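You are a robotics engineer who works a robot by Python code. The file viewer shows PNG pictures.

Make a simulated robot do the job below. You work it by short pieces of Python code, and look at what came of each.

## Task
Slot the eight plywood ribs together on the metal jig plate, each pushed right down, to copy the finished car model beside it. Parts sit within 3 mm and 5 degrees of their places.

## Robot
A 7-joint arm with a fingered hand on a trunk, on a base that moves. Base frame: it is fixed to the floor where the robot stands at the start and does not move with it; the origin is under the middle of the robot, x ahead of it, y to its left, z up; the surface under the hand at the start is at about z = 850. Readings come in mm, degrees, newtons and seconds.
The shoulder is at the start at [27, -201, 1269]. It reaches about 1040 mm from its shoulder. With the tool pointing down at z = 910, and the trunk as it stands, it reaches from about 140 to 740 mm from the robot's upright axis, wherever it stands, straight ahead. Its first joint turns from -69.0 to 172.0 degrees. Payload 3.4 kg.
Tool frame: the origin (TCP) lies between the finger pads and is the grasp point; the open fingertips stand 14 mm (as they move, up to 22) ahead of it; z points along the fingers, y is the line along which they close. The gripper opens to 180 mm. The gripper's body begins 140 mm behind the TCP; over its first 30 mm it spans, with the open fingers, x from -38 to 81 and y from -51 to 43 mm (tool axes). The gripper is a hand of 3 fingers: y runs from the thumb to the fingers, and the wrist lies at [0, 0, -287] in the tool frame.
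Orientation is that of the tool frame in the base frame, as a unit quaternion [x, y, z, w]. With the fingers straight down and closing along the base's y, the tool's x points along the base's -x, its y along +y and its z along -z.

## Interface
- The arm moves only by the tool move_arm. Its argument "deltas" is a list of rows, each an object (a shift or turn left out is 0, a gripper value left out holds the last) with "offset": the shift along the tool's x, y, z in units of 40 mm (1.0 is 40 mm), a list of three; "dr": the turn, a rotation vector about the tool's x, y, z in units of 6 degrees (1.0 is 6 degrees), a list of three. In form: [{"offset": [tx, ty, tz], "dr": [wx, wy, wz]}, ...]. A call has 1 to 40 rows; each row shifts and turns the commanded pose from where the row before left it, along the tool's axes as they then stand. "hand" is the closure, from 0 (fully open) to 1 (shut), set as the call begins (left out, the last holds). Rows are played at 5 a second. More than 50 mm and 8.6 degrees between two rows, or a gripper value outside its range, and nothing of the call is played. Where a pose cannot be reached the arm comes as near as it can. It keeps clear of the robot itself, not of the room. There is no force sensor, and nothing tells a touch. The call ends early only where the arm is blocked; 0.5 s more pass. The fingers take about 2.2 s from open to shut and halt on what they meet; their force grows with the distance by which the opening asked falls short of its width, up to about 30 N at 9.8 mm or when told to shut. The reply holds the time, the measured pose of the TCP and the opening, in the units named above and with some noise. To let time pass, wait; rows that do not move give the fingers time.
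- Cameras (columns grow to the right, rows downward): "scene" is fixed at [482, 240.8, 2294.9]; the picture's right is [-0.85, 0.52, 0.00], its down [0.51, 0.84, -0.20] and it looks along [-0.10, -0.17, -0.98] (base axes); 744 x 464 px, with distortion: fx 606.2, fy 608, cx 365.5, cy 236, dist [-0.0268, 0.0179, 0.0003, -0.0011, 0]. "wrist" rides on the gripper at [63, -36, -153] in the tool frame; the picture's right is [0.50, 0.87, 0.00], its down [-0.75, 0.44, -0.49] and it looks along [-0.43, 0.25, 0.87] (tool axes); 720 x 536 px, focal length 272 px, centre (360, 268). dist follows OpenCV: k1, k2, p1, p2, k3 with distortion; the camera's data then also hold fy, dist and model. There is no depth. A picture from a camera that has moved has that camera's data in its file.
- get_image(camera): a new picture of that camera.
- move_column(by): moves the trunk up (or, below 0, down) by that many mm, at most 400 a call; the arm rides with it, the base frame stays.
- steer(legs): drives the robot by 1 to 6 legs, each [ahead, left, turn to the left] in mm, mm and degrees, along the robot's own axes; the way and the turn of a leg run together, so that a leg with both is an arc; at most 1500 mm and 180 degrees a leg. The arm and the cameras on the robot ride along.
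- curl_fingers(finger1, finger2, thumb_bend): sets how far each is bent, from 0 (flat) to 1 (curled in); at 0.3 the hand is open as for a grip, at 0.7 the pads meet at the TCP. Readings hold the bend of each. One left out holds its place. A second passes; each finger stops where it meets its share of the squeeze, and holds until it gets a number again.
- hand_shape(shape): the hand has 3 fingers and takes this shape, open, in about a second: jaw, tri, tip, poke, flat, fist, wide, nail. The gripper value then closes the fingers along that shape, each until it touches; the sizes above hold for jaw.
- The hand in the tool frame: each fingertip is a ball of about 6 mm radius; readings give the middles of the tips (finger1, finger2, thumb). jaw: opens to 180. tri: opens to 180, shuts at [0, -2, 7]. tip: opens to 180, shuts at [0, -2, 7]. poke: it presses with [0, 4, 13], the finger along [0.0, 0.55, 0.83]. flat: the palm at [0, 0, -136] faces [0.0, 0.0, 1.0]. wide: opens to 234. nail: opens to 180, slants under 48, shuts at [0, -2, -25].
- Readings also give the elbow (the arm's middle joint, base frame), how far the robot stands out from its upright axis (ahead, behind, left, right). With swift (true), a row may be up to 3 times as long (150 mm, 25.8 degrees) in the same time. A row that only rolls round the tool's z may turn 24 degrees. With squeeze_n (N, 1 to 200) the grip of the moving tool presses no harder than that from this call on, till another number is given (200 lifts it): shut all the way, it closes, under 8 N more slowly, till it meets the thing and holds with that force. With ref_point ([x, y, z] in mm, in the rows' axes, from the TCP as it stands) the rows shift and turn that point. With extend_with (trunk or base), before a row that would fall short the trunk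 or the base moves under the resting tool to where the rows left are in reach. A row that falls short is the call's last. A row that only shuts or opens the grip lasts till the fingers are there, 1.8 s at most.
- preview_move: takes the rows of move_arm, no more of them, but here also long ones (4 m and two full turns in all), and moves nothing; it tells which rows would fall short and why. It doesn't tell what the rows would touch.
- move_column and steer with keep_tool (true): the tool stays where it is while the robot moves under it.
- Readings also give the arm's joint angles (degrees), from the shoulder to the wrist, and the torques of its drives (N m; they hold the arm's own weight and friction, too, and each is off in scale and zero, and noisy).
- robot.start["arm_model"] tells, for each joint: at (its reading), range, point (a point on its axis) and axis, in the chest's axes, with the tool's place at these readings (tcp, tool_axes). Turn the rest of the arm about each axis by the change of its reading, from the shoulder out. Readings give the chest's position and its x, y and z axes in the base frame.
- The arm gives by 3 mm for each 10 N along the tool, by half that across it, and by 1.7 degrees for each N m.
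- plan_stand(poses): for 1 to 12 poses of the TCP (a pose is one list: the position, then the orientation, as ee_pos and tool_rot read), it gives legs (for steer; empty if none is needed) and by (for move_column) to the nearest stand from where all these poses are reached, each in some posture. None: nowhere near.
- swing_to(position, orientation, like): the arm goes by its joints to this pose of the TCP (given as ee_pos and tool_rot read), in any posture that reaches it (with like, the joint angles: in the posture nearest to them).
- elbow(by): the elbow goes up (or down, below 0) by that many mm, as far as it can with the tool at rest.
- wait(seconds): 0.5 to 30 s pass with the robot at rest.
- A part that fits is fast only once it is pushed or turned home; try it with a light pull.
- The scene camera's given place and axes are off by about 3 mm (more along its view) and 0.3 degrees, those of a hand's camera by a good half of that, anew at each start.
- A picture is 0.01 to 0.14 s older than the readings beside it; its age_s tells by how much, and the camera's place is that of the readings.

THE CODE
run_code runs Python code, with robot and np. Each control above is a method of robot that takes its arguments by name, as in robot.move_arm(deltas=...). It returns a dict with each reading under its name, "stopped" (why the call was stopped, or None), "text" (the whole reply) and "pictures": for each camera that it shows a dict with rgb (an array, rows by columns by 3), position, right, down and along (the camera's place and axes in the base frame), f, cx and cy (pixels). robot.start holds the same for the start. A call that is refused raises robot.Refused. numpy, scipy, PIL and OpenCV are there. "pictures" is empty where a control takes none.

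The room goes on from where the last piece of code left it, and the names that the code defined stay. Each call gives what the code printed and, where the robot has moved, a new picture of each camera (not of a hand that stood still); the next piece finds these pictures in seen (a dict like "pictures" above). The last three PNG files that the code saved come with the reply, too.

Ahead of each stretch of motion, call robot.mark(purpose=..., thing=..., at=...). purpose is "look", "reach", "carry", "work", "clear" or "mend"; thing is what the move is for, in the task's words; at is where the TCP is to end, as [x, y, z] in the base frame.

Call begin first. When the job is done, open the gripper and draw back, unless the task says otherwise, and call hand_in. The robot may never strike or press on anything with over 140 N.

Request:
begin()

```text
The code runs in /workdir/runs/start0.
t: 0.0
ee_pos: [441.6, 46.7, 1131.2]
tool_rot: [0.0, 1.0, 0.0, 0.0]
gripper_width: 180.1
shape: jaw
bend: [0.3, 0.3, 0.3]
fingertips: [[83.4, 48.5, 7.0], [-83.1, 48.5, 7.1], [0.5, -96.0, 6.7]]
joint angles: [100.7, 18.8, -79.2, 94.2, -80.1, 103.0, 167.4]
joint torques: [15.33, 0.43, 11.44, -1.77, 1.0, 0.02, -0.29]
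elbow: [392.8, -294.1, 1334.9]
trunk travel left (down, up): [-375.0, 167.0]
robot x, y, heading: [-0.4, -0.2, -0.1]
stands out: [552.0, 255.0, 238.0, 369.0]
chest position: [11.9, -3.6, 1269.0]
chest axes: [[0.9996, 0.0001, -0.0272], [0.0, 1.0, 0.0025], [0.0272, -0.0025, 0.9996]]
at 0 s; pictures: scene, wrist
```

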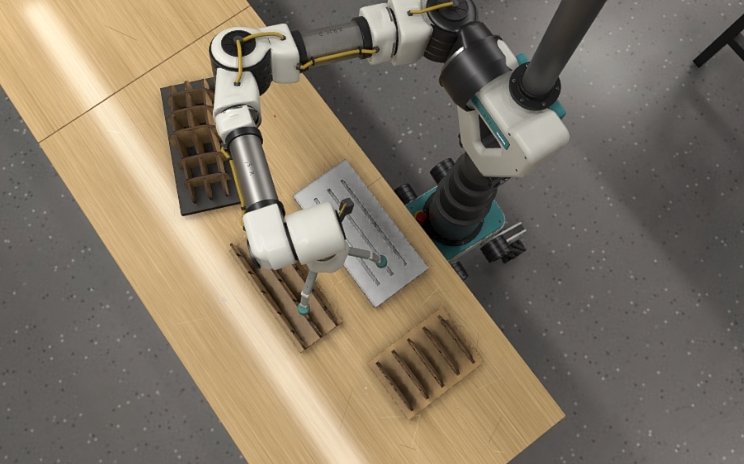

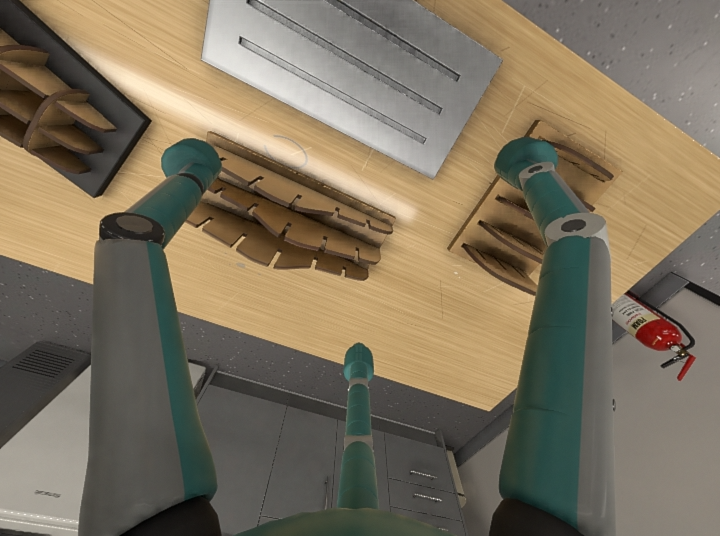

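```python
import numpy as np, cv2
from PIL import Image
S=robot.start
print(S.keys())
for k,v in S['pictures'].items():
    print(k,{a:(b if a!='rgb' else b.shape) for a,b in v.items()})
print(S['arm_model'])
def crop(im,x0,y0,x1,y1,s,name):
    c=im[y0:y1,x0:x1]
    c=cv2.resize(c,None,fx=s,fy=s,interpolation=cv2.INTER_CUBIC)
    Image.fromarray(c).save(name)
sc=S['pictures']['scene']['rgb']; wr=S['pictures']['wrist']['rgb']
crop(sc,140,60,300,230,6,'a.png')
crop(sc,210,140,500,430,4,'b.png')
crop(wr,0,0,720,320,2,'c.png')
```

```text
dict_keys(['stopped', 'text', 't', 'ee_pos', 'tool_rot', 'gripper_width', 'shape', 'bend', 'fingertips', 'joint angles', 'joint torques', 'elbow', 'trunk travel left (down, up)', 'robot x, y, heading', 'stands out', 'chest position', 'chest axes', 'pictures', 'arm_model'])
scene {'position': array([ 482. ,  240.8, 2294.9]), 'right': array([-0.8548,  0.519 ,  0.    ]), 'down': array([ 0.5084,  0.8373, -0.201 ]), 'along': array([-0.1043, -0.1718, -0.9796]), 'f': 606.2, 'cx': 365.5, 'cy': 236.0, 'fy': 608.0, 'dist': array([-0.0268,  0.0179,  0.0003, -0.0011,  0.    ]), 'model': 'radial', 'age_s': 0.096, 'rgb': (464, 744, 3)}
wrist {'position': array([ 378.4,    9.9, 1282.8]), 'right': array([-0.5009,  0.8655,  0.0011]), 'down': array([0.7537, 0.4355, 0.4923]), 'along': array([ 0.4256,  0.2474, -0.8704]), 'f': 271.5, 'cx': 360.0, 'cy': 268.0, 'age_s': 0.076, 'rgb': (536, 720, 3)}
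{'at': [100.72, 18.77, -79.22, 94.2, -80.06, 103.0, 167.39], 'range': [[-66.0, 170.0], [-23.0, 147.0], [-147.0, 147.0], [2.0, 144.0], [-164.0, 164.0], [-115.0, 115.0], [-172.0, 172.0]], 'point': [[15.8, -122.9, 0.8], [15.8, -197.8, 1.0], [123.1, -234.9, 21.8], [382.4, -291.6, 78.0], [436.2, -191.5, 110.2], [421.3, 52.8, 163.1], [422.9, 52.6, 108.1]], 'axis': [[-0.0001, -1.0, 0.0025], [0.1892, -0.0025, -0.9819], [0.9297, -0.3214, 0.18], [-0.245, -0.1746, 0.9537], [0.2062, 0.9518, 0.2273], [-0.9754, 0.2184, -0.0295], [0.0293, -0.004, -0.9996]], 'slides': [False, False, False, False, False, False, False], 'tcp': [429.8, 51.7, -124.0], 'tool_axes': [[-0.9996, 0.0, -0.0293], [0.0002, 1.0, -0.004], [0.0293, -0.004, -0.9996]]}
at 0 s; pictures: a.png, b.png, c.png
```

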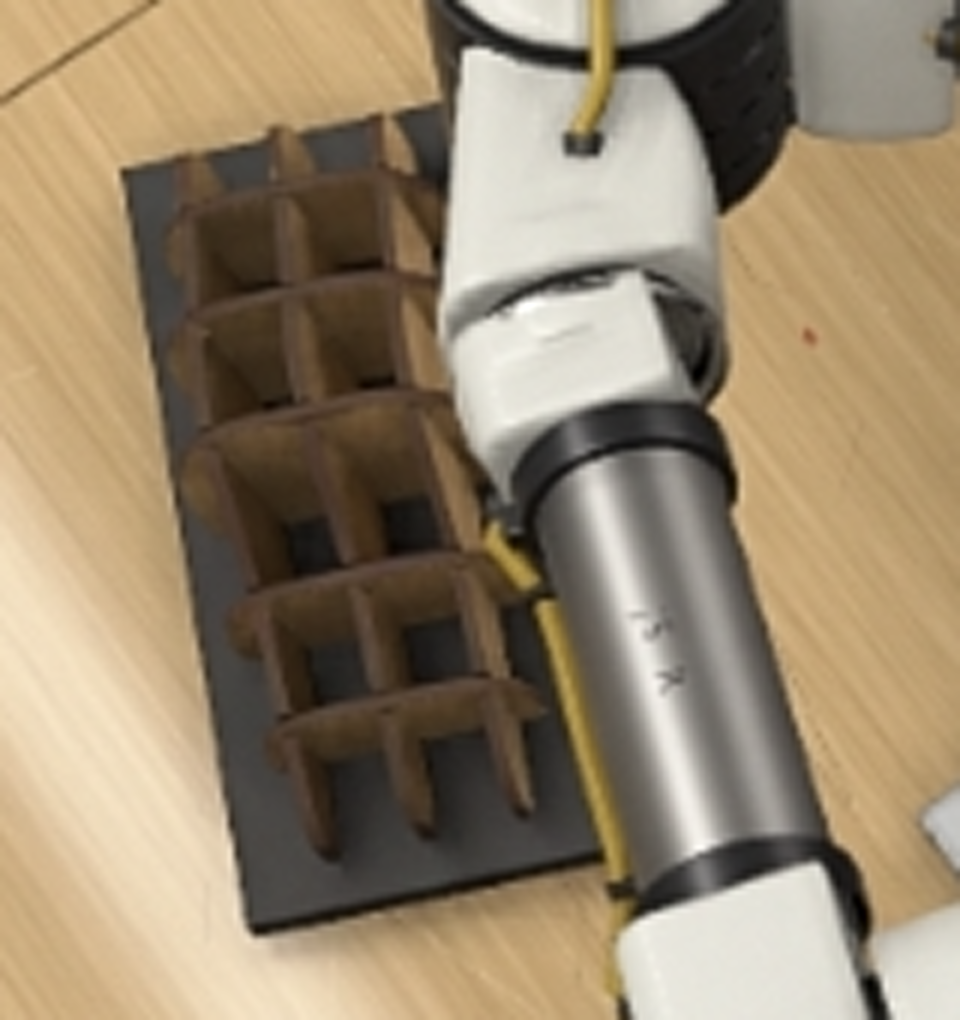

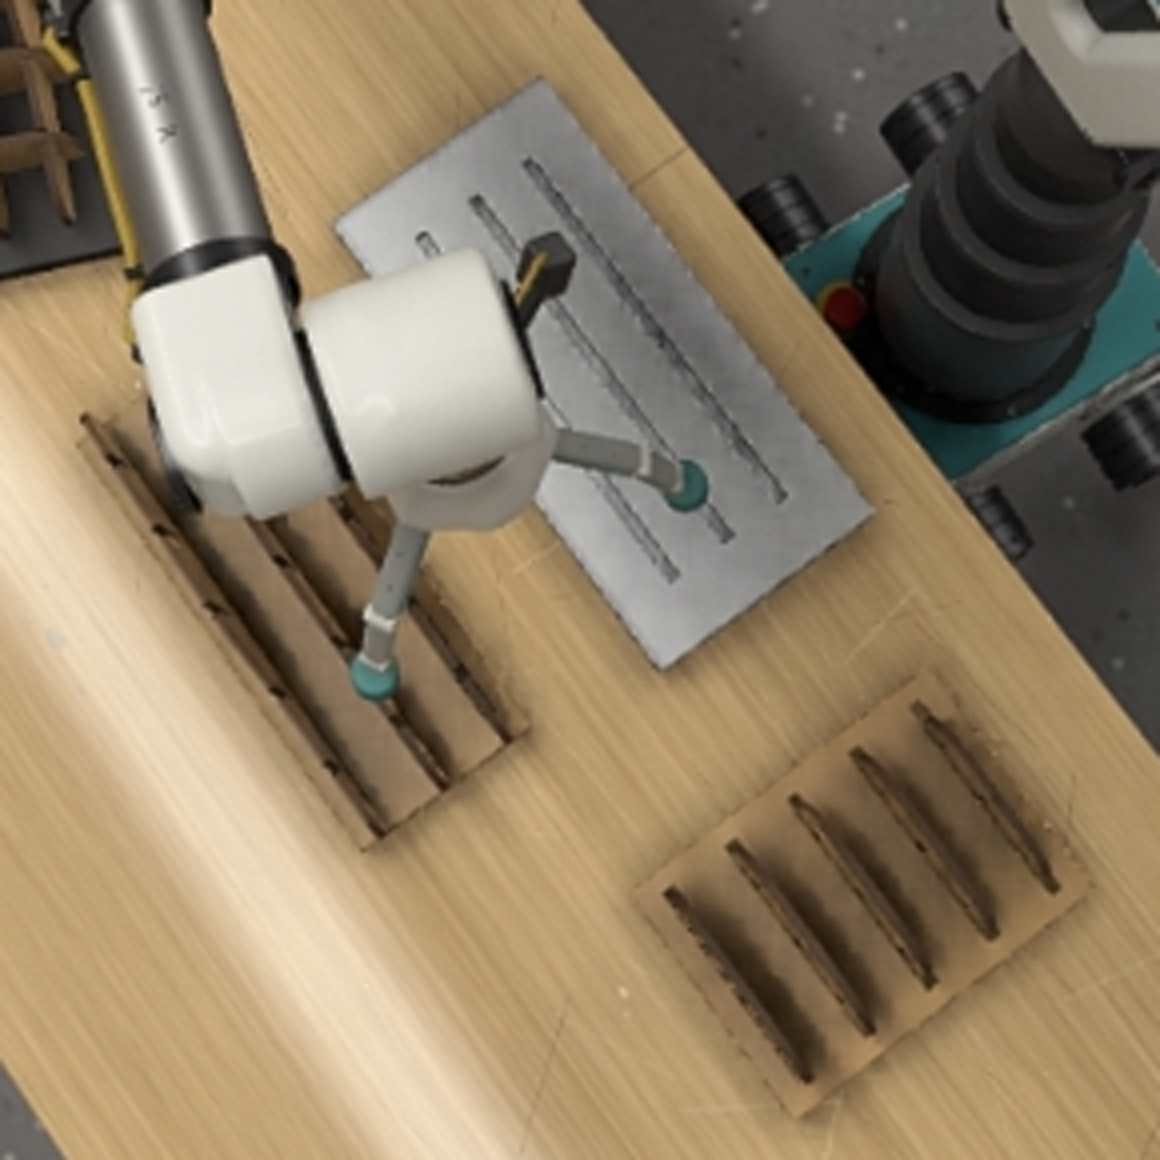

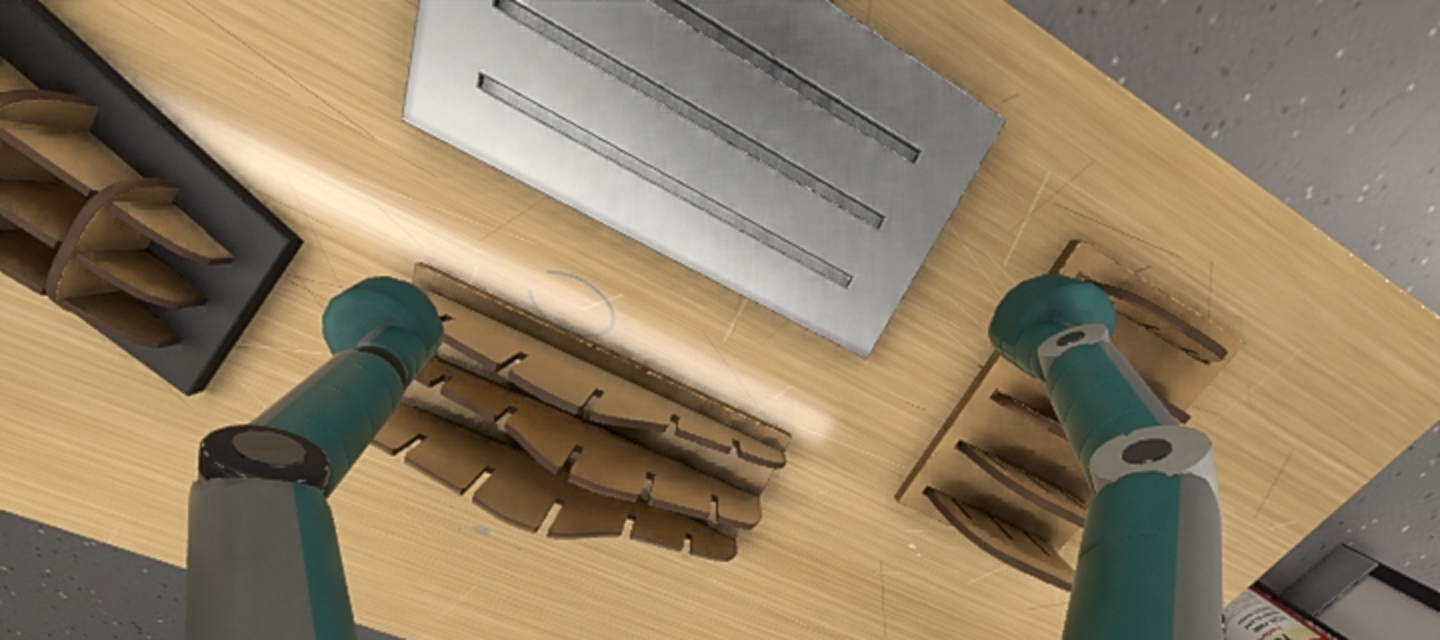

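```python
from scipy.spatial.transform import Rotation as Rot
def camR(c):
    R=np.array([c['right'],c['down'],c['along']],float)
    U,_,Vt=np.linalg.svd(R); return U@Vt
def camK(c):
    return np.array([[c['f'],0,c['cx']],[0,c.get('fy',c['f']),c['cy']],[0,0,1.]])
def proj(c,P):
    P=np.asarray(P,float); sh=P.shape[:-1]
    X=(P.reshape(-1,3)-c['position'])@camR(c).T
    x=X[:,0]/X[:,2]; y=X[:,1]/X[:,2]
    if 'dist' in c:
        k1,k2,p1,p2,k3=c['dist']; r2=x*x+y*y; f=1+k1*r2+k2*r2**2+k3*r2**3
        x,y=x*f+2*p1*x*y+p2*(r2+2*x*x), y*f+p1*(r2+2*y*y)+2*p2*x*y
    return np.stack([c['f']*x+c['cx'],c.get('fy',c['f'])*y+c['cy']],-1).reshape(sh+(2,))
def ray(c,uv):
    uv=np.asarray(uv,float).reshape(-1,1,2)
    n=cv2.undistortPoints(uv,camK(c),np.array(c.get('dist',np.zeros(5)),float)).reshape(-1,2)
    d=np.c_[n,np.ones(len(n))]@camR(c)
    return d/np.linalg.norm(d,axis=1,keepdims=True)
def onz(c,uv,z):
    d=ray(c,uv); t=(z-c['position'][2])/d[:,2]
    return c['position']+d*t[:,None]
def tri(obs):
    A=np.zeros((3,3));b=np.zeros(3);L=[]
    for c,uv in obs:
        d=ray(c,uv)[0]; M=np.eye(3)-np.outer(d,d); A+=M; b+=M@c['position']; L.append((M,c['position']))
    p=np.linalg.solve(A,b)
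    return p,[round(float(np.linalg.norm(M@(p-o))),2) for M,o in L]
def grab(cam,n=8):
    ims=[];pos=[];r=[];dn=[];al=[]
    for i in range(n):
        g=robot.get_image(camera=cam); c=g['pictures'][cam]
        ims.append(c['rgb'].astype(np.float32)); pos.append(c['position']); r.append(c['right']); dn.append(c['down']); al.append(c['along'])
    c=dict(c); c['rgb']=np.clip(np.mean(ims,0)+.5,0,255).astype(np.uint8); c['flt']=np.mean(ims,0)
    c['position']=np.mean(pos,0); c['right']=np.mean(r,0); c['down']=np.mean(dn,0); c['along']=np.mean(al,0)
    c['posstd']=np.std(pos,0); c['t']=g.get('t')
    return c
def rect(c,o,u,v,ur,vr,s):
    a=np.arange(ur[0],ur[1],1/s); b=np.arange(vr[0],vr[1],1/s)
    A,B=np.meshgrid(a,b)
    P=np.asarray(o,float)+A[...,None]*np.asarray(u,float)+B[...,None]*np.asarray(v,float)
    uv=proj(c,P).astype(np.float32)
    return cv2.remap(c['rgb'],uv[...,0],uv[...,1],cv2.INTER_CUBIC)
g=robot.get_image(camera='wrist'); print(g.keys()); print(g['text'])
sc0=grab('scene',8); wr0=grab('wrist',8)
print(wr0['position'],wr0['posstd'],wr0['t'])
def zoom(c,x0,y0,x1,y1,s,name=None,gam=1.0,grid=10):
    im=c['rgb'][y0:y1,x0:x1]
    im=cv2.resize(im,None,fx=s,fy=s,interpolation=cv2.INTER_CUBIC)
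    im=(255*(im/255.)**gam).astype(np.uint8).copy()
    if grid:
        for x in range((x0//grid+1)*grid,x1,grid):
            X=int((x-x0+.5)*s); cv2.line(im,(X,0),(X,6),(255,0,0),1)
            if x%(grid*2)==0: cv2.putText(im,str(x),(X-12,18),0,0.4,(255,0,0),1)
        for y in range((y0//grid+1)*grid,y1,grid):
            Y=int((y-y0+.5)*s); cv2.line(im,(0,Y),(6,Y),(255,0,0),1)
            if y%(grid*2)==0: cv2.putText(im,str(y),(8,Y+4),0,0.4,(255,0,0),1)
    if name: Image.fromarray(im).save(name)
    return im
zoom(wr0,170,120,410,300,5,'a.png',0.7)
zoom(wr0,0,0,170,210,5,'b.png',0.7)
zoom(wr0,430,100,630,310,5,'c.png',0.7)
```

```text
dict_keys(['stopped', 'text', 'taken', 'pictures'])
taken
[ 378.4    9.9 1282.8] [5.68434189e-14 0.00000000e+00 0.00000000e+00] None
at 0 s; pictures: a.png, b.png, c.png
```

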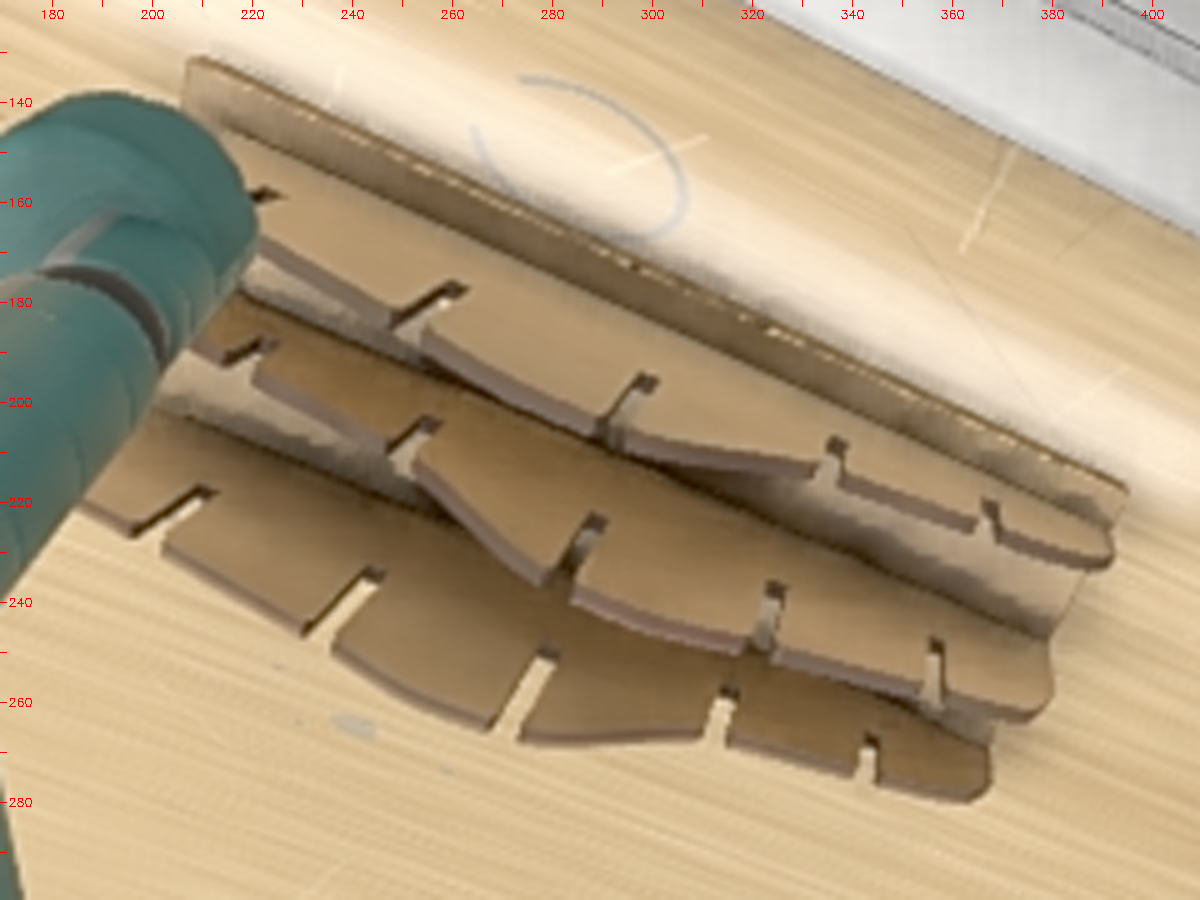

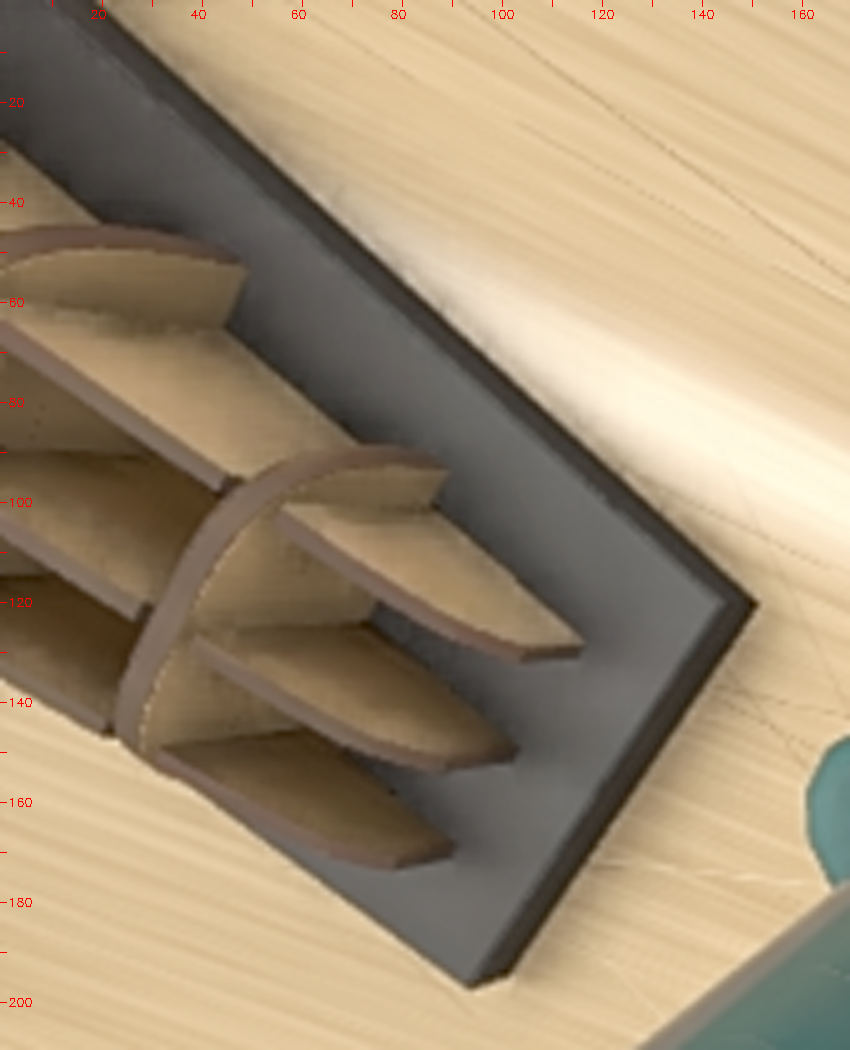

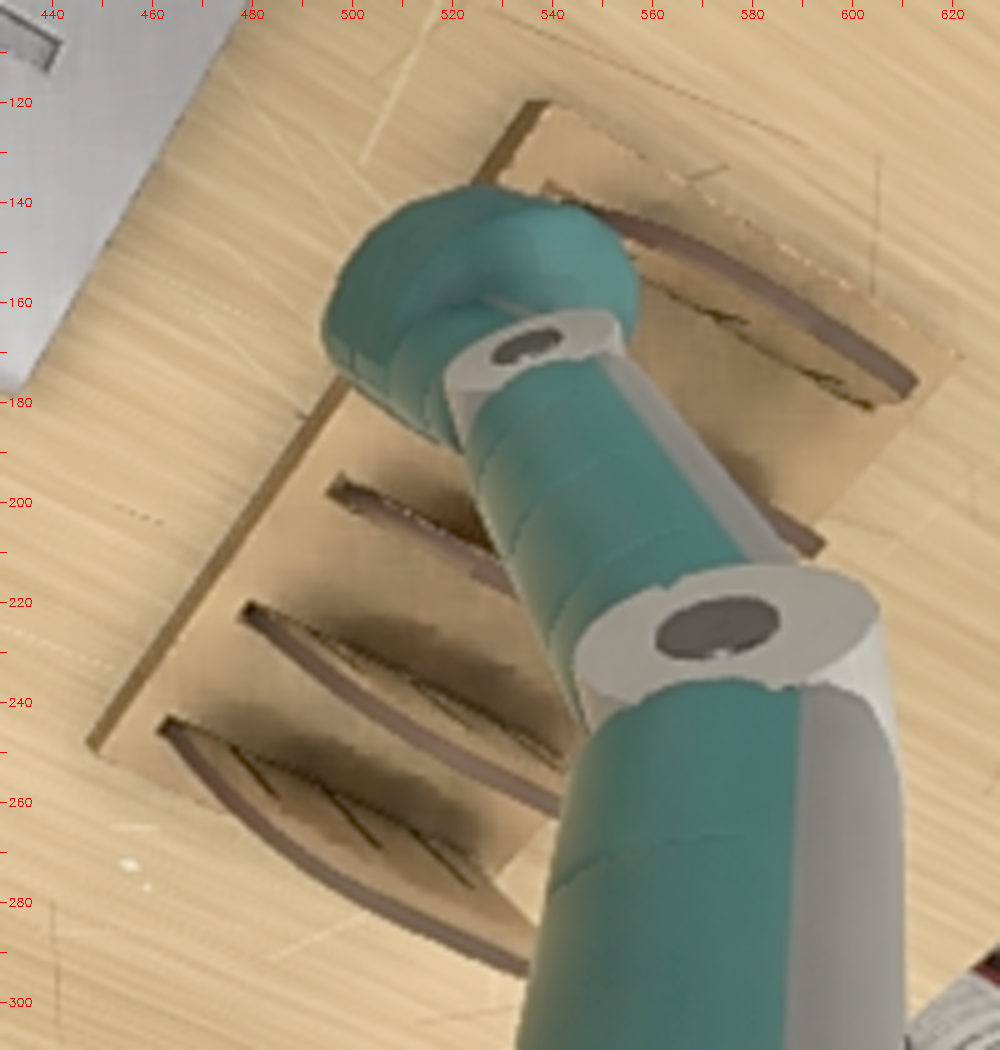

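```python
for a,b in [((293.3,196.2),(201.5,59)),((376,306.8),(433.3,177.5)),((428.3,267.8),(502,60.5))]:
    print(tri([(sc0,a),(wr0,b)]))
def topview(c,z,xr,yr,s,name=None,gam=1.0,grid=50):
    # picture: up = +x, left = +y
    im=rect(c,[xr[1],yr[1],z],[0,-1,0],[-1,0,0],(0,yr[1]-yr[0]),(0,xr[1]-xr[0]),s)
    im=(255*(im/255.)**gam).astype(np.uint8).copy()
    if grid:
        for y in np.arange(np.ceil(yr[0]/grid)*grid,yr[1],grid):
            X=int(round((yr[1]-y)*s)); cv2.line(im,(X,0),(X,8),(255,0,0),1); cv2.putText(im,str(int(y)),(X-12,20),0,0.4,(255,0,0),1)
        for x in np.arange(np.ceil(xr[0]/grid)*grid,xr[1],grid):
            Y=int(round((xr[1]-x)*s)); cv2.line(im,(0,Y),(8,Y),(255,0,0),1); cv2.putText(im,str(int(x)),(10,Y+4),0,0.4,(255,0,0),1)
    if name: Image.fromarray(im).save(name)
    return im
topview(sc0,858,(150,750),(-600,500),1.3,'a.png')
topview(wr0,858,(150,750),(-600,500),1.3,'b.png');
```

```text
(array([ 426.96004776, -189.60677015,  858.56804089]), [2.45, 2.45])
(array([395.32878261, 147.52754428, 858.36733184]), [0.89, 0.89])
(array([241.00795772, 133.30728697, 865.08914583]), [0.87, 0.87])
at 0 s; pictures: a.png, b.png
```

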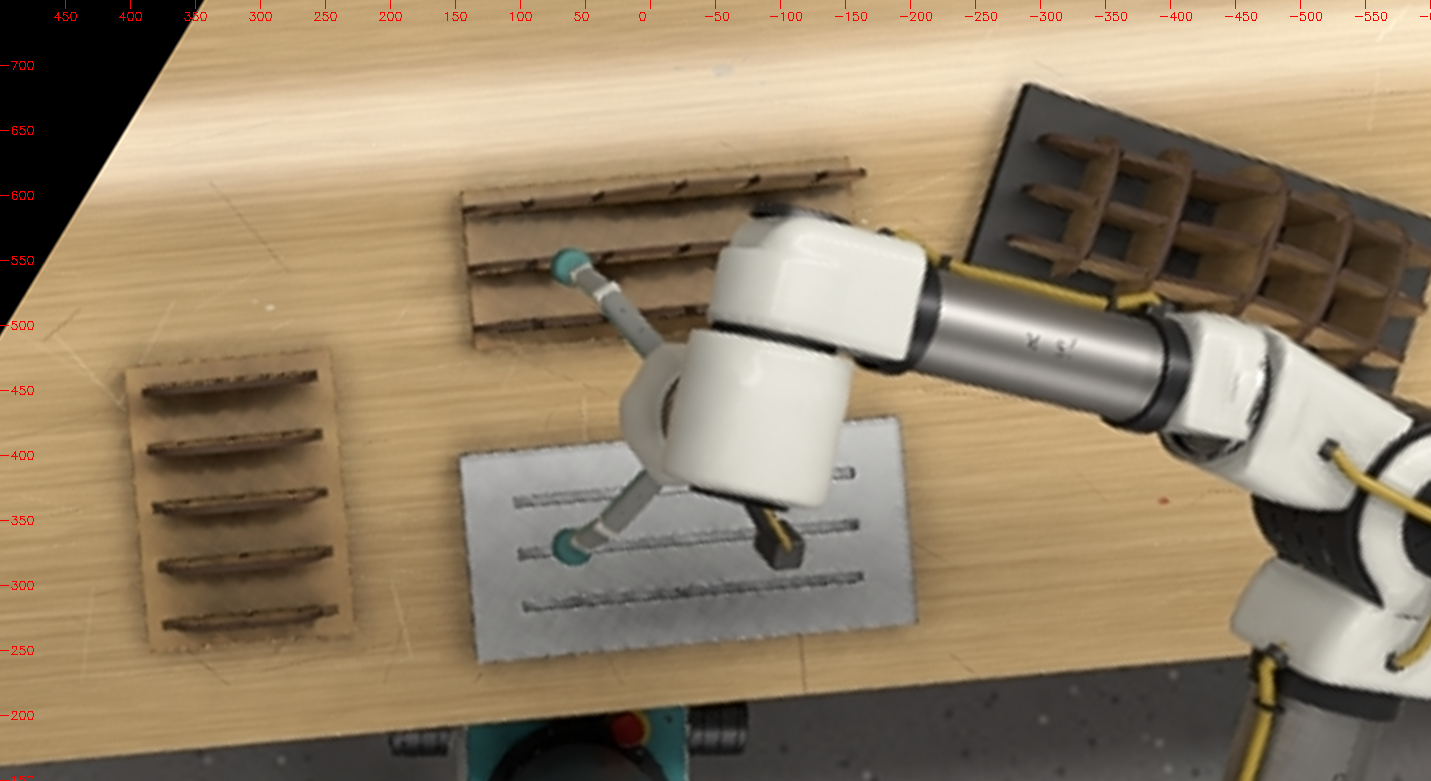

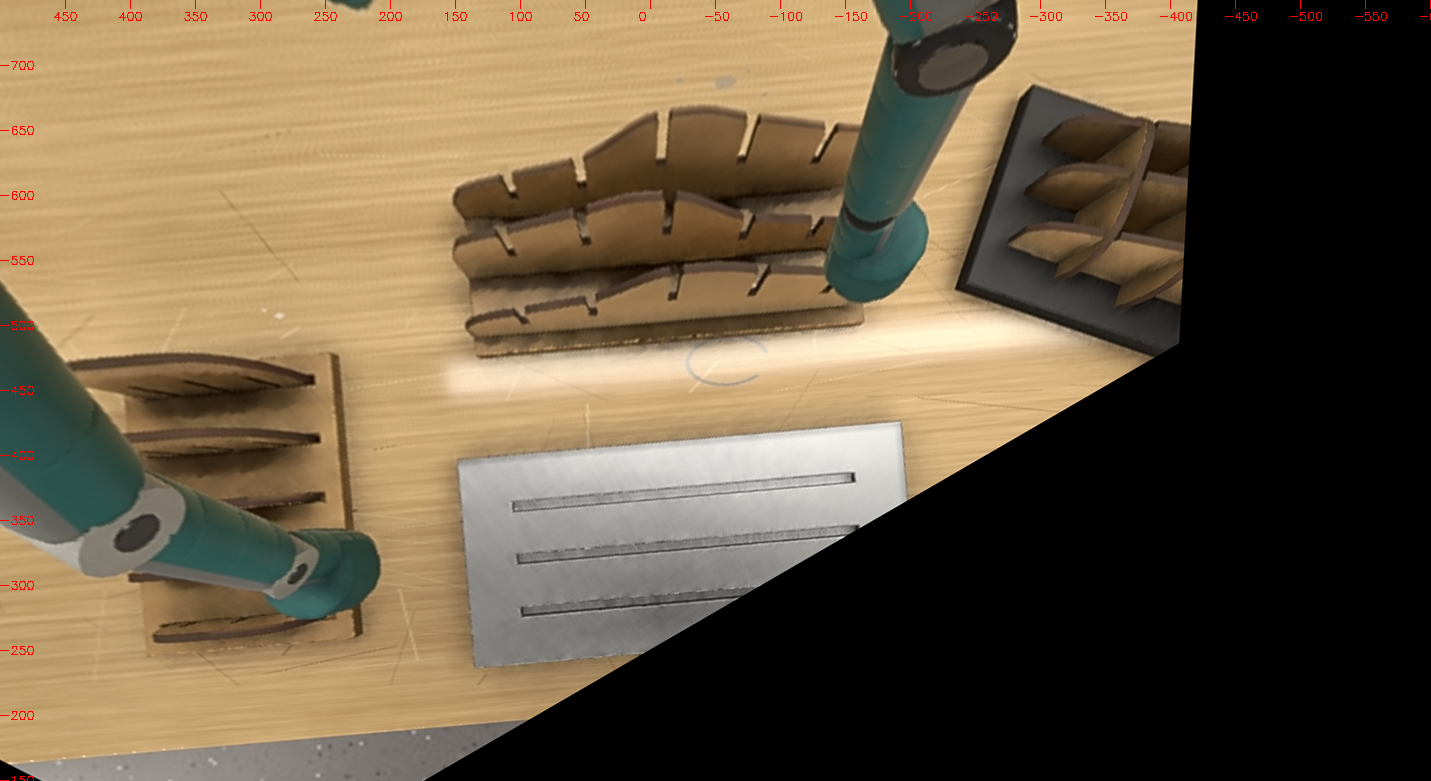

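```python
zoom(wr0,190,0,520,190,4,'a.png',1.0)
topview(wr0,859,(440,700),(-200,180),3.5,'b.png',0.7,grid=20)
topview(sc0,859,(440,700),(-200,180),3.5,'c.png',0.7,grid=20);
```

```text
at 0 s; pictures: a.png, b.png, c.png
```

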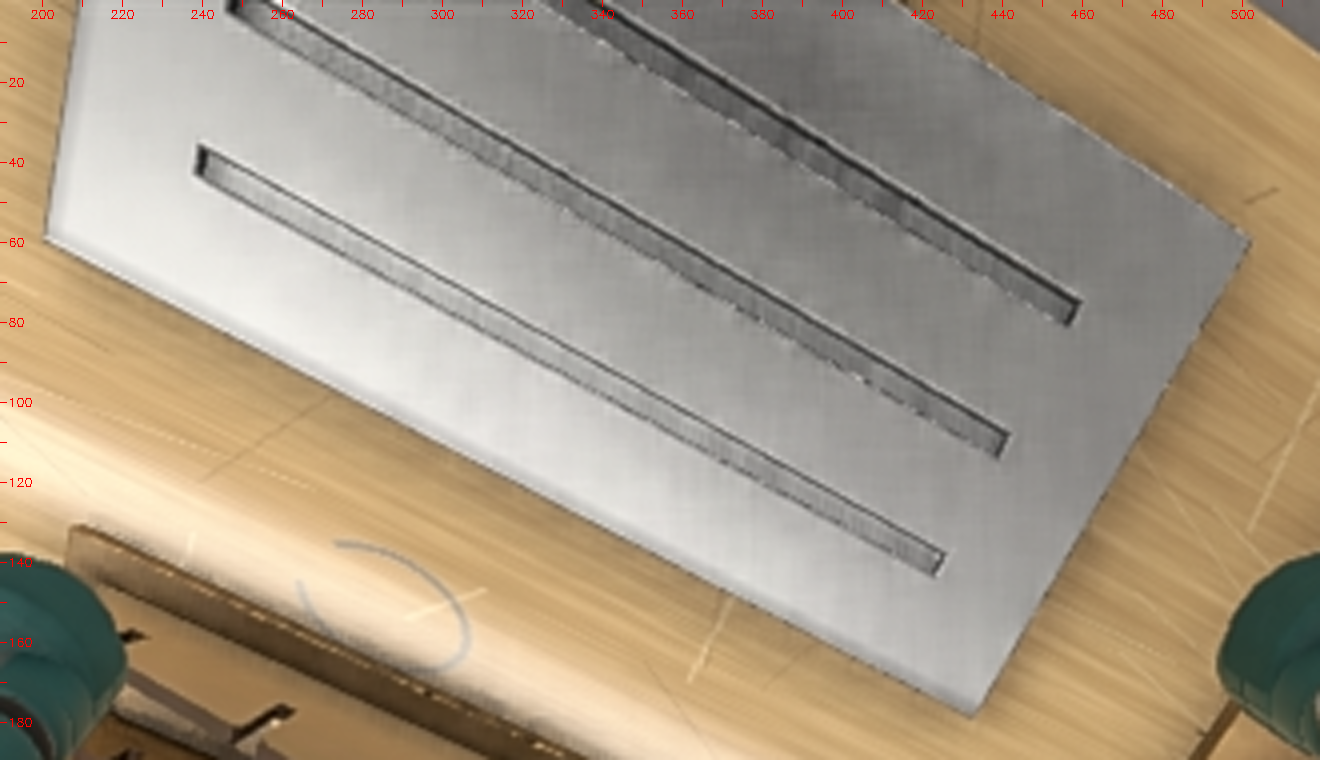

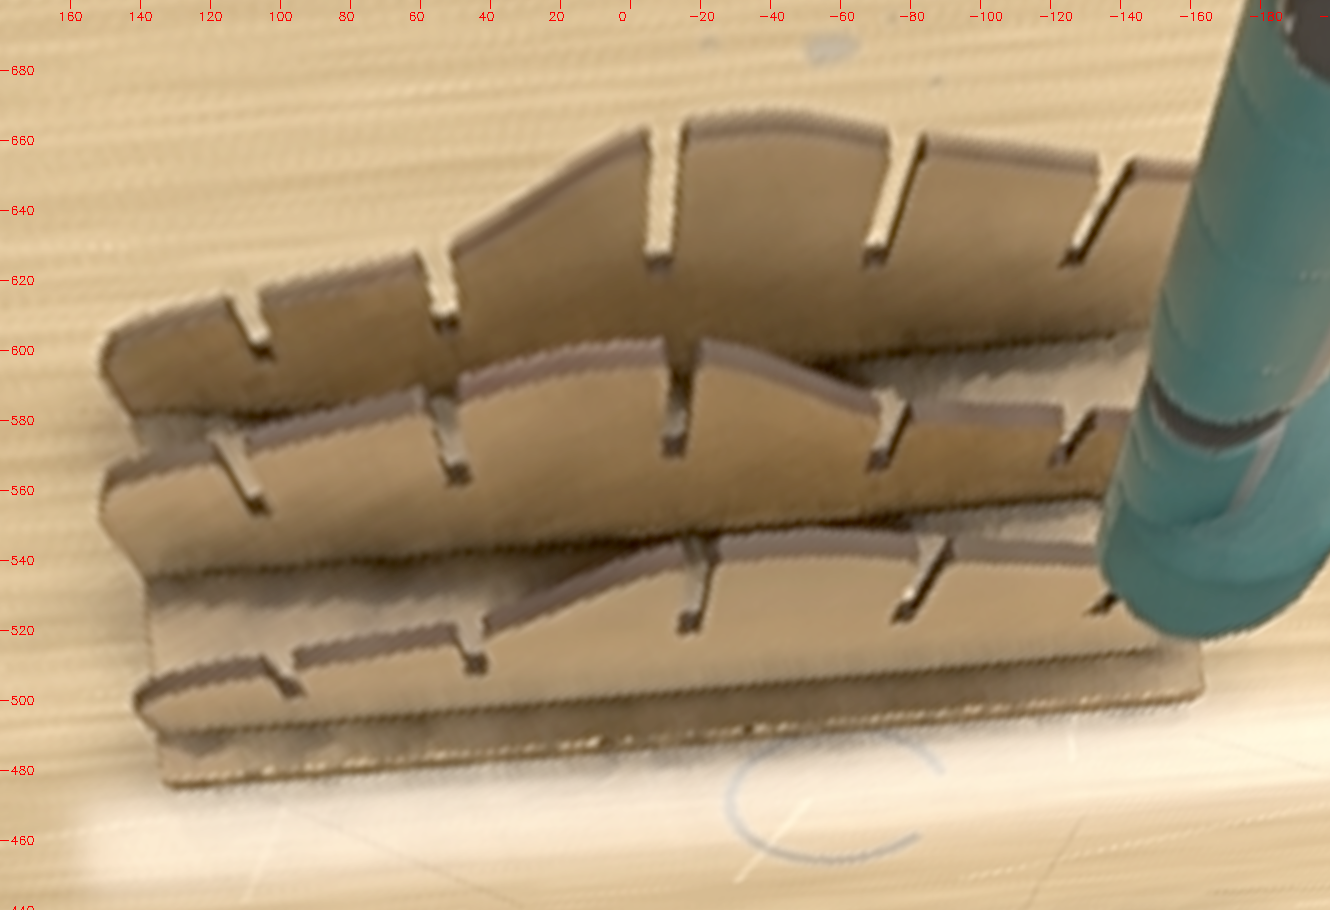

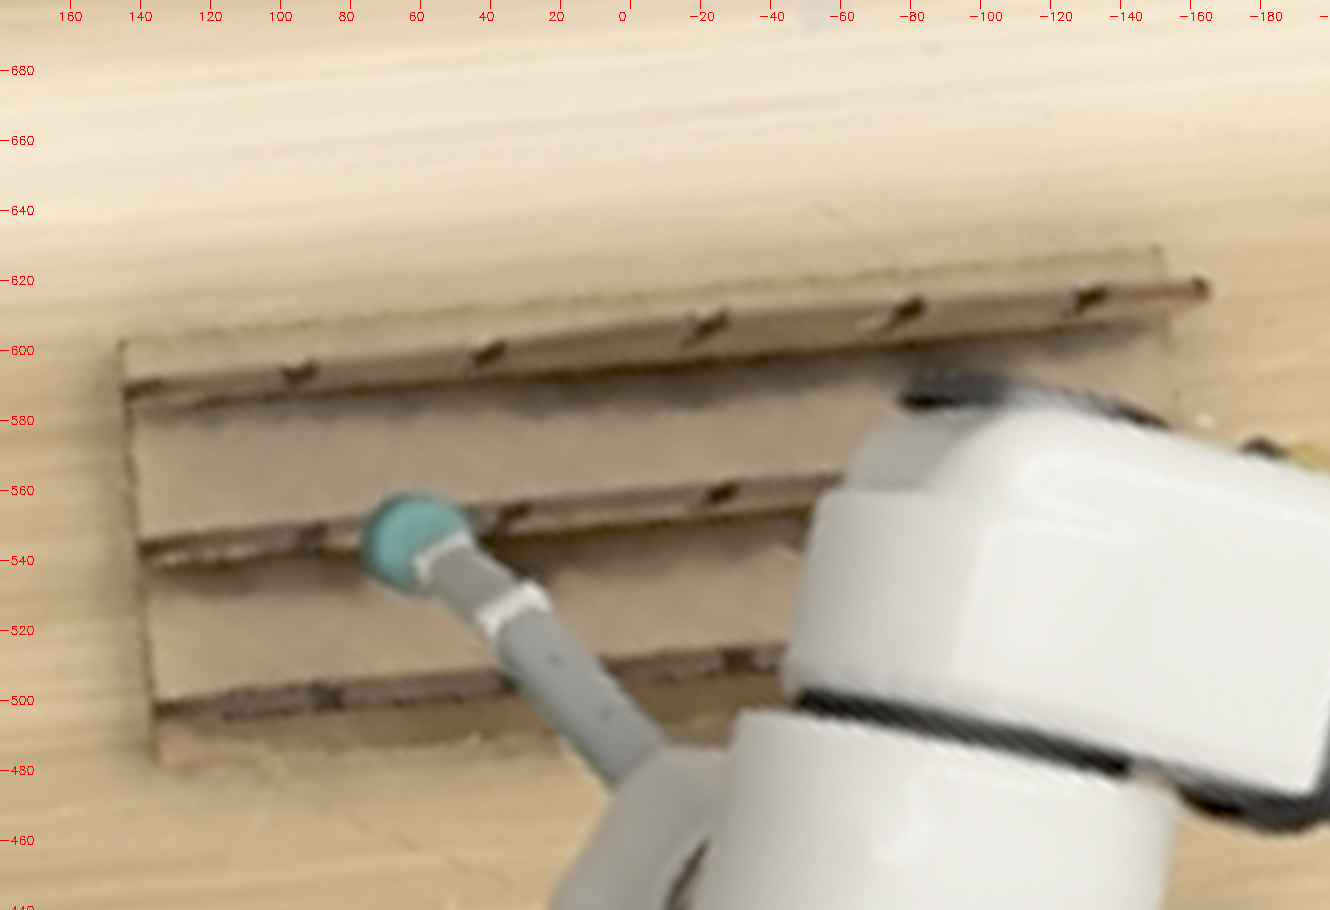

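```python
TH=np.radians(4.75)
en=np.array([np.cos(TH),np.sin(TH),0]); el=np.array([-np.sin(TH),np.cos(TH),0]); ez=np.array([0,0,1.])
def L2B(n,l,z): return np.multiply.outer(n,en)+np.multiply.outer(l,el)+np.multiply.outer(z,ez)
def B2L(P): P=np.asarray(P); return np.stack([P@en,P@el,P@ez],-1)
for p in [(491.5,134),(515,-148),(535.5,138),(559,-134),(581,141),(605,-145)]: print(B2L([*p,859]))
def planeview(c,o,u,ur,zr,s,gam=0.7,grid=20):
    # vertical plane through o along u; picture right = +u, up = z
    o=np.array([o[0],o[1],0.])
    im=rect(c,o+zr[1]*ez,u,-ez,ur,(0,zr[1]-zr[0]),s)
    im=(255*(im/255.)**gam).astype(np.uint8).copy()
    for a in np.arange(np.ceil(ur[0]/grid)*grid,ur[1],grid):
        X=int(round((a-ur[0])*s)); cv2.line(im,(X,0),(X,8),(255,0,0),1); cv2.putText(im,str(int(a)),(X-12,20),0,0.4,(255,0,0),1)
    for z in np.arange(np.ceil(zr[0]/10)*10,zr[1],10):
        Y=int(round((zr[1]-z)*s)); cv2.line(im,(0,Y),(8,Y),(255,0,0),1); cv2.putText(im,str(int(z)),(10,Y+4),0,0.4,(255,0,0),1)
    return im
ims=[planeview(wr0,n*en,-el,(-120,220),(845,965),3.5) for n in (591,545.5,501)]
Image.fromarray(np.vstack(ims)).save('a.png')
print(B2L(onz(wr0,[(239.5,35.7),(238,43),(426,137.5),(423.2,143.5),(442,107),(439,114),(459.8,74.5),(456.6,81.2),(201,59.5),(433,178.3),(502,60)],859)))
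```

```text
[500.90824428  92.83954334 859.        ]
[ 500.97561907 -190.13792124  859.        ]
[545.08835922  93.18224422 859.        ]
[ 545.98381609 -179.82956533  859.        ]
[590.68051421  92.40416729 859.        ]
[ 590.91493892 -194.60096341  859.        ]
[[ 365.08975605 -188.04047606  859.        ]
 [ 372.75292082 -188.10781028  859.        ]
 [ 363.51040415   75.20251008  859.        ]
 [ 371.79914944   75.73151251  859.        ]
 [ 322.75832415   74.8123996   859.        ]
 [ 331.37458786   75.72407641  859.        ]
 [ 282.98159166   75.30362313  859.        ]
 [ 290.60540335   75.75458225  859.        ]
 [ 408.62464608 -226.21547723  859.        ]
 [ 406.49366686  114.60943463  859.        ]
 [ 248.101676    114.28653751  859.        ]]
at 0 s; pictures: a.png
```

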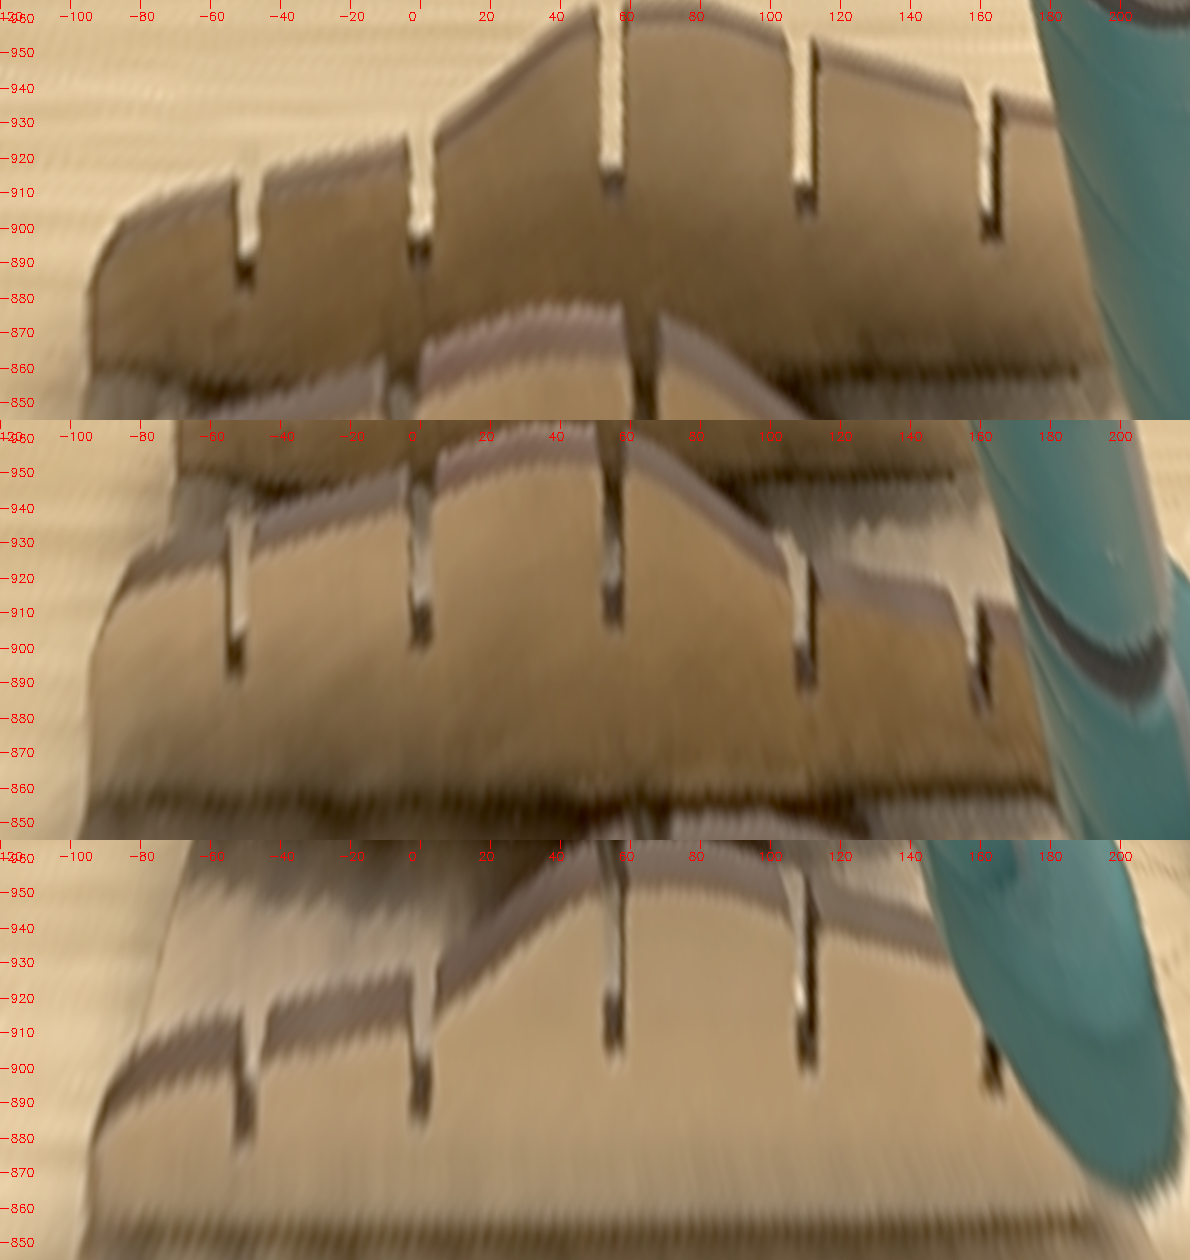

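```python
R0=Rot.from_quat([0,1,0,0])
def Ryaw(deg): return Rot.from_euler('z',deg,degrees=True)*R0
cmd={'p':np.array([441.6,46.7,1131.2]),'R':R0}
LOG=[]
def rows_from(poses,start=None):
    p,R=start or (cmd['p'],cmd['R']); rows=[]
    for q,Q in poses:
        rows.append({'offset':[float(v) for v in R.inv().apply(q-p)/40],'dr':[float(v) for v in np.degrees((R.inv()*Q).as_rotvec())/6]})
        p,R=q,Q
    return rows
def ease(n):
    if n<=2: return np.arange(1,n+1)/n
    w=np.ones(n); k=min(2,(n-1)//2)
    for i in range(k): w[i]=w[-1-i]=(i+1)/(k+1)
    return np.cumsum(w)/w.sum()
def line(p1,R1=None,vmax=42,wmax=8.2,start=None):
    p0,Q0=start or (cmd['p'],cmd['R']); p1=np.asarray(p1,float); R1=Q0 if R1 is None else R1
    rv=(R1*Q0.inv()).as_rotvec(); D=np.linalg.norm(p1-p0); A=np.degrees(np.linalg.norm(rv))
    n=1
    while True:
        s=ease(n); m=np.max(np.diff(np.r_[0,s]))
        if m*D<=vmax and m*A<=wmax: break
        n+=1
    return [(p0+(p1-p0)*t,Rot.from_rotvec(rv*t)*Q0) for t in s]
def state(r):
    R=Rot.from_quat(r['tool_rot']); return np.array(r['ee_pos'],float),R
def report(r):
    p,R=state(r)
    print('t',r['t'],'stopped',r['stopped'],'| L meas',B2L(p).round(1),'cmd',B2L(cmd['p']).round(1),'| rot err(base)',np.degrees((R*cmd['R'].inv()).as_rotvec()).round(2))
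    print(' width',r['gripper_width'],'bend',r['bend'],'tips',r['fingertips']); print(' q',r['joint angles'],'tau',r['joint torques'])
def go(poses,pad=0,**kw):
    global last
    rows=rows_from(poses)+[{'offset':[0,0,0]}]*pad
    r=robot.move_arm(deltas=rows,**kw); last=r
    if poses: cmd['p'],cmd['R']=poses[-1]
    LOG.append({k:v for k,v in r.items() if k!='pictures'}|{'cmdp':cmd['p'].copy(),'cmdR':cmd['R']})
    report(r)
    if r['stopped']: print(r['text'])
    return r
YA=94.75
tgt=L2B(504.,-82.,1020.)
ps=line(tgt,Ryaw(YA))
print(len(ps)); print(robot.preview_move(deltas=rows_from(ps))['text'])
robot.mark(purpose='reach',thing='near long plywood rib',at=[float(v) for v in tgt])
r=go(ps,hand=0.8)
print(r['text'])
wr1=grab('wrist',6); sc1=grab('scene',6)
```

```text
14
every row is in reach
fingertips at the last pose, as now bent (base frame): [[467.0, -126.0, 1014.0], [453.0, 39.0, 1014.0], [603.0, -31.0, 1013.0]]
t 4.1 stopped None | L meas [ 501.3  -82.1 1021. ] cmd [ 504.  -82. 1020.] | rot err(base) [-0.02  0.49  0.03]
 width 35.5 bend [0.62, 0.62, 0.62] tips [[21.5, 11.8, 7.1], [-20.7, 12.3, 6.6], [0.5, -25.3, 7.4]]
 q [93.6, 30.2, -87.0, 93.4, -87.8, 94.3, 58.6] tau [16.38, -0.39, 12.12, -0.57, 1.09, 0.16, -0.25]
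t: 4.1
ee_pos: [506.4, -40.3, 1021.0]
tool_rot: [0.736, -0.677, -0.003, 0.003]
gripper_width: 35.5
shape: jaw
bend: [0.62, 0.62, 0.62]
fingertips: [[21.5, 11.8, 7.1], [-20.7, 12.3, 6.6], [0.5, -25.3, 7.4]]
joint angles: [93.6, 30.2, -87.0, 93.4, -87.8, 94.3, 58.6]
joint torques: [16.38, -0.39, 12.12, -0.57, 1.09, 0.16, -0.25]
elbow: [375.3, -367.0, 1284.3]
joints allow a turn about the tool's z of: [110.0, -230.0]
trunk travel left (down, up): [-375.0, 167.0]
robot x, y, heading: [-0.4, -0.2, -0.1]
stands out: [616.0, 255.0, 238.0, 442.0]
chest position: [11.8, -4.3, 1269.5]
chest axes: [[0.9996, 0.0001, -0.027], [0.0, 1.0, 0.0032], [0.027, -0.0032, 0.9996]]
at 4 s; pictures: scene, wrist
```

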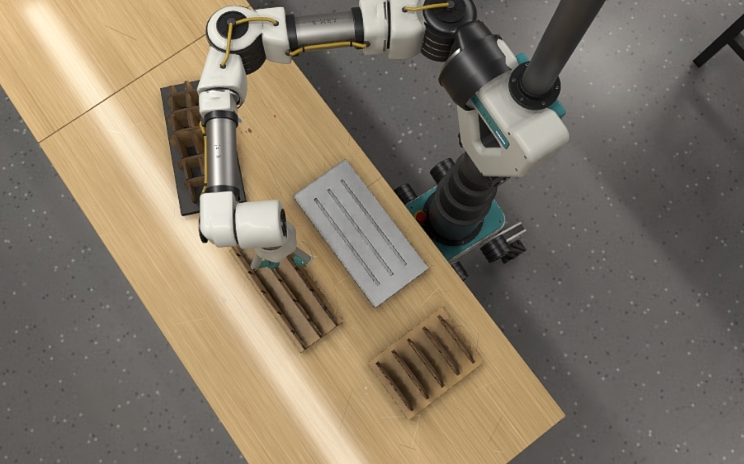

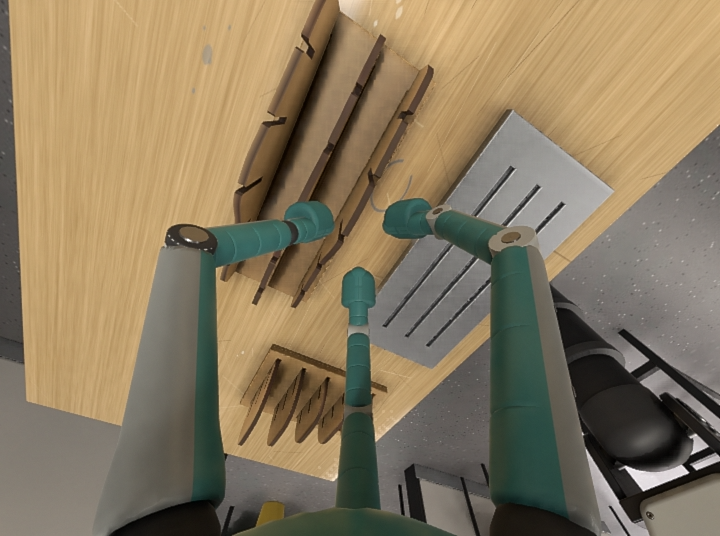

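```python
print(wr1['position'],wr1['right'],wr1['down'],wr1['along'])
zoom(wr1,200,0,460,320,4,'a.png',0.7)
zoom(wr1,220,170,480,460,4,'b.png',0.7)
ims=[planeview(wr1,591*en,-el,(-120,220),(845,975),3.5),planeview(wr0,591*en,-el,(-120,220),(845,975),3.5),planeview(wr1,507*en,-el,(-120,220),(845,975),3.5)]
Image.fromarray(np.vstack(ims)).save('c.png')
```

```text
[ 547.9  -98.4 1174.6] [-0.8218 -0.5697  0.0056] [-0.4929  0.7158  0.4947] [-0.2858  0.4038 -0.869 ]
at 4 s; pictures: a.png, b.png, c.png
```

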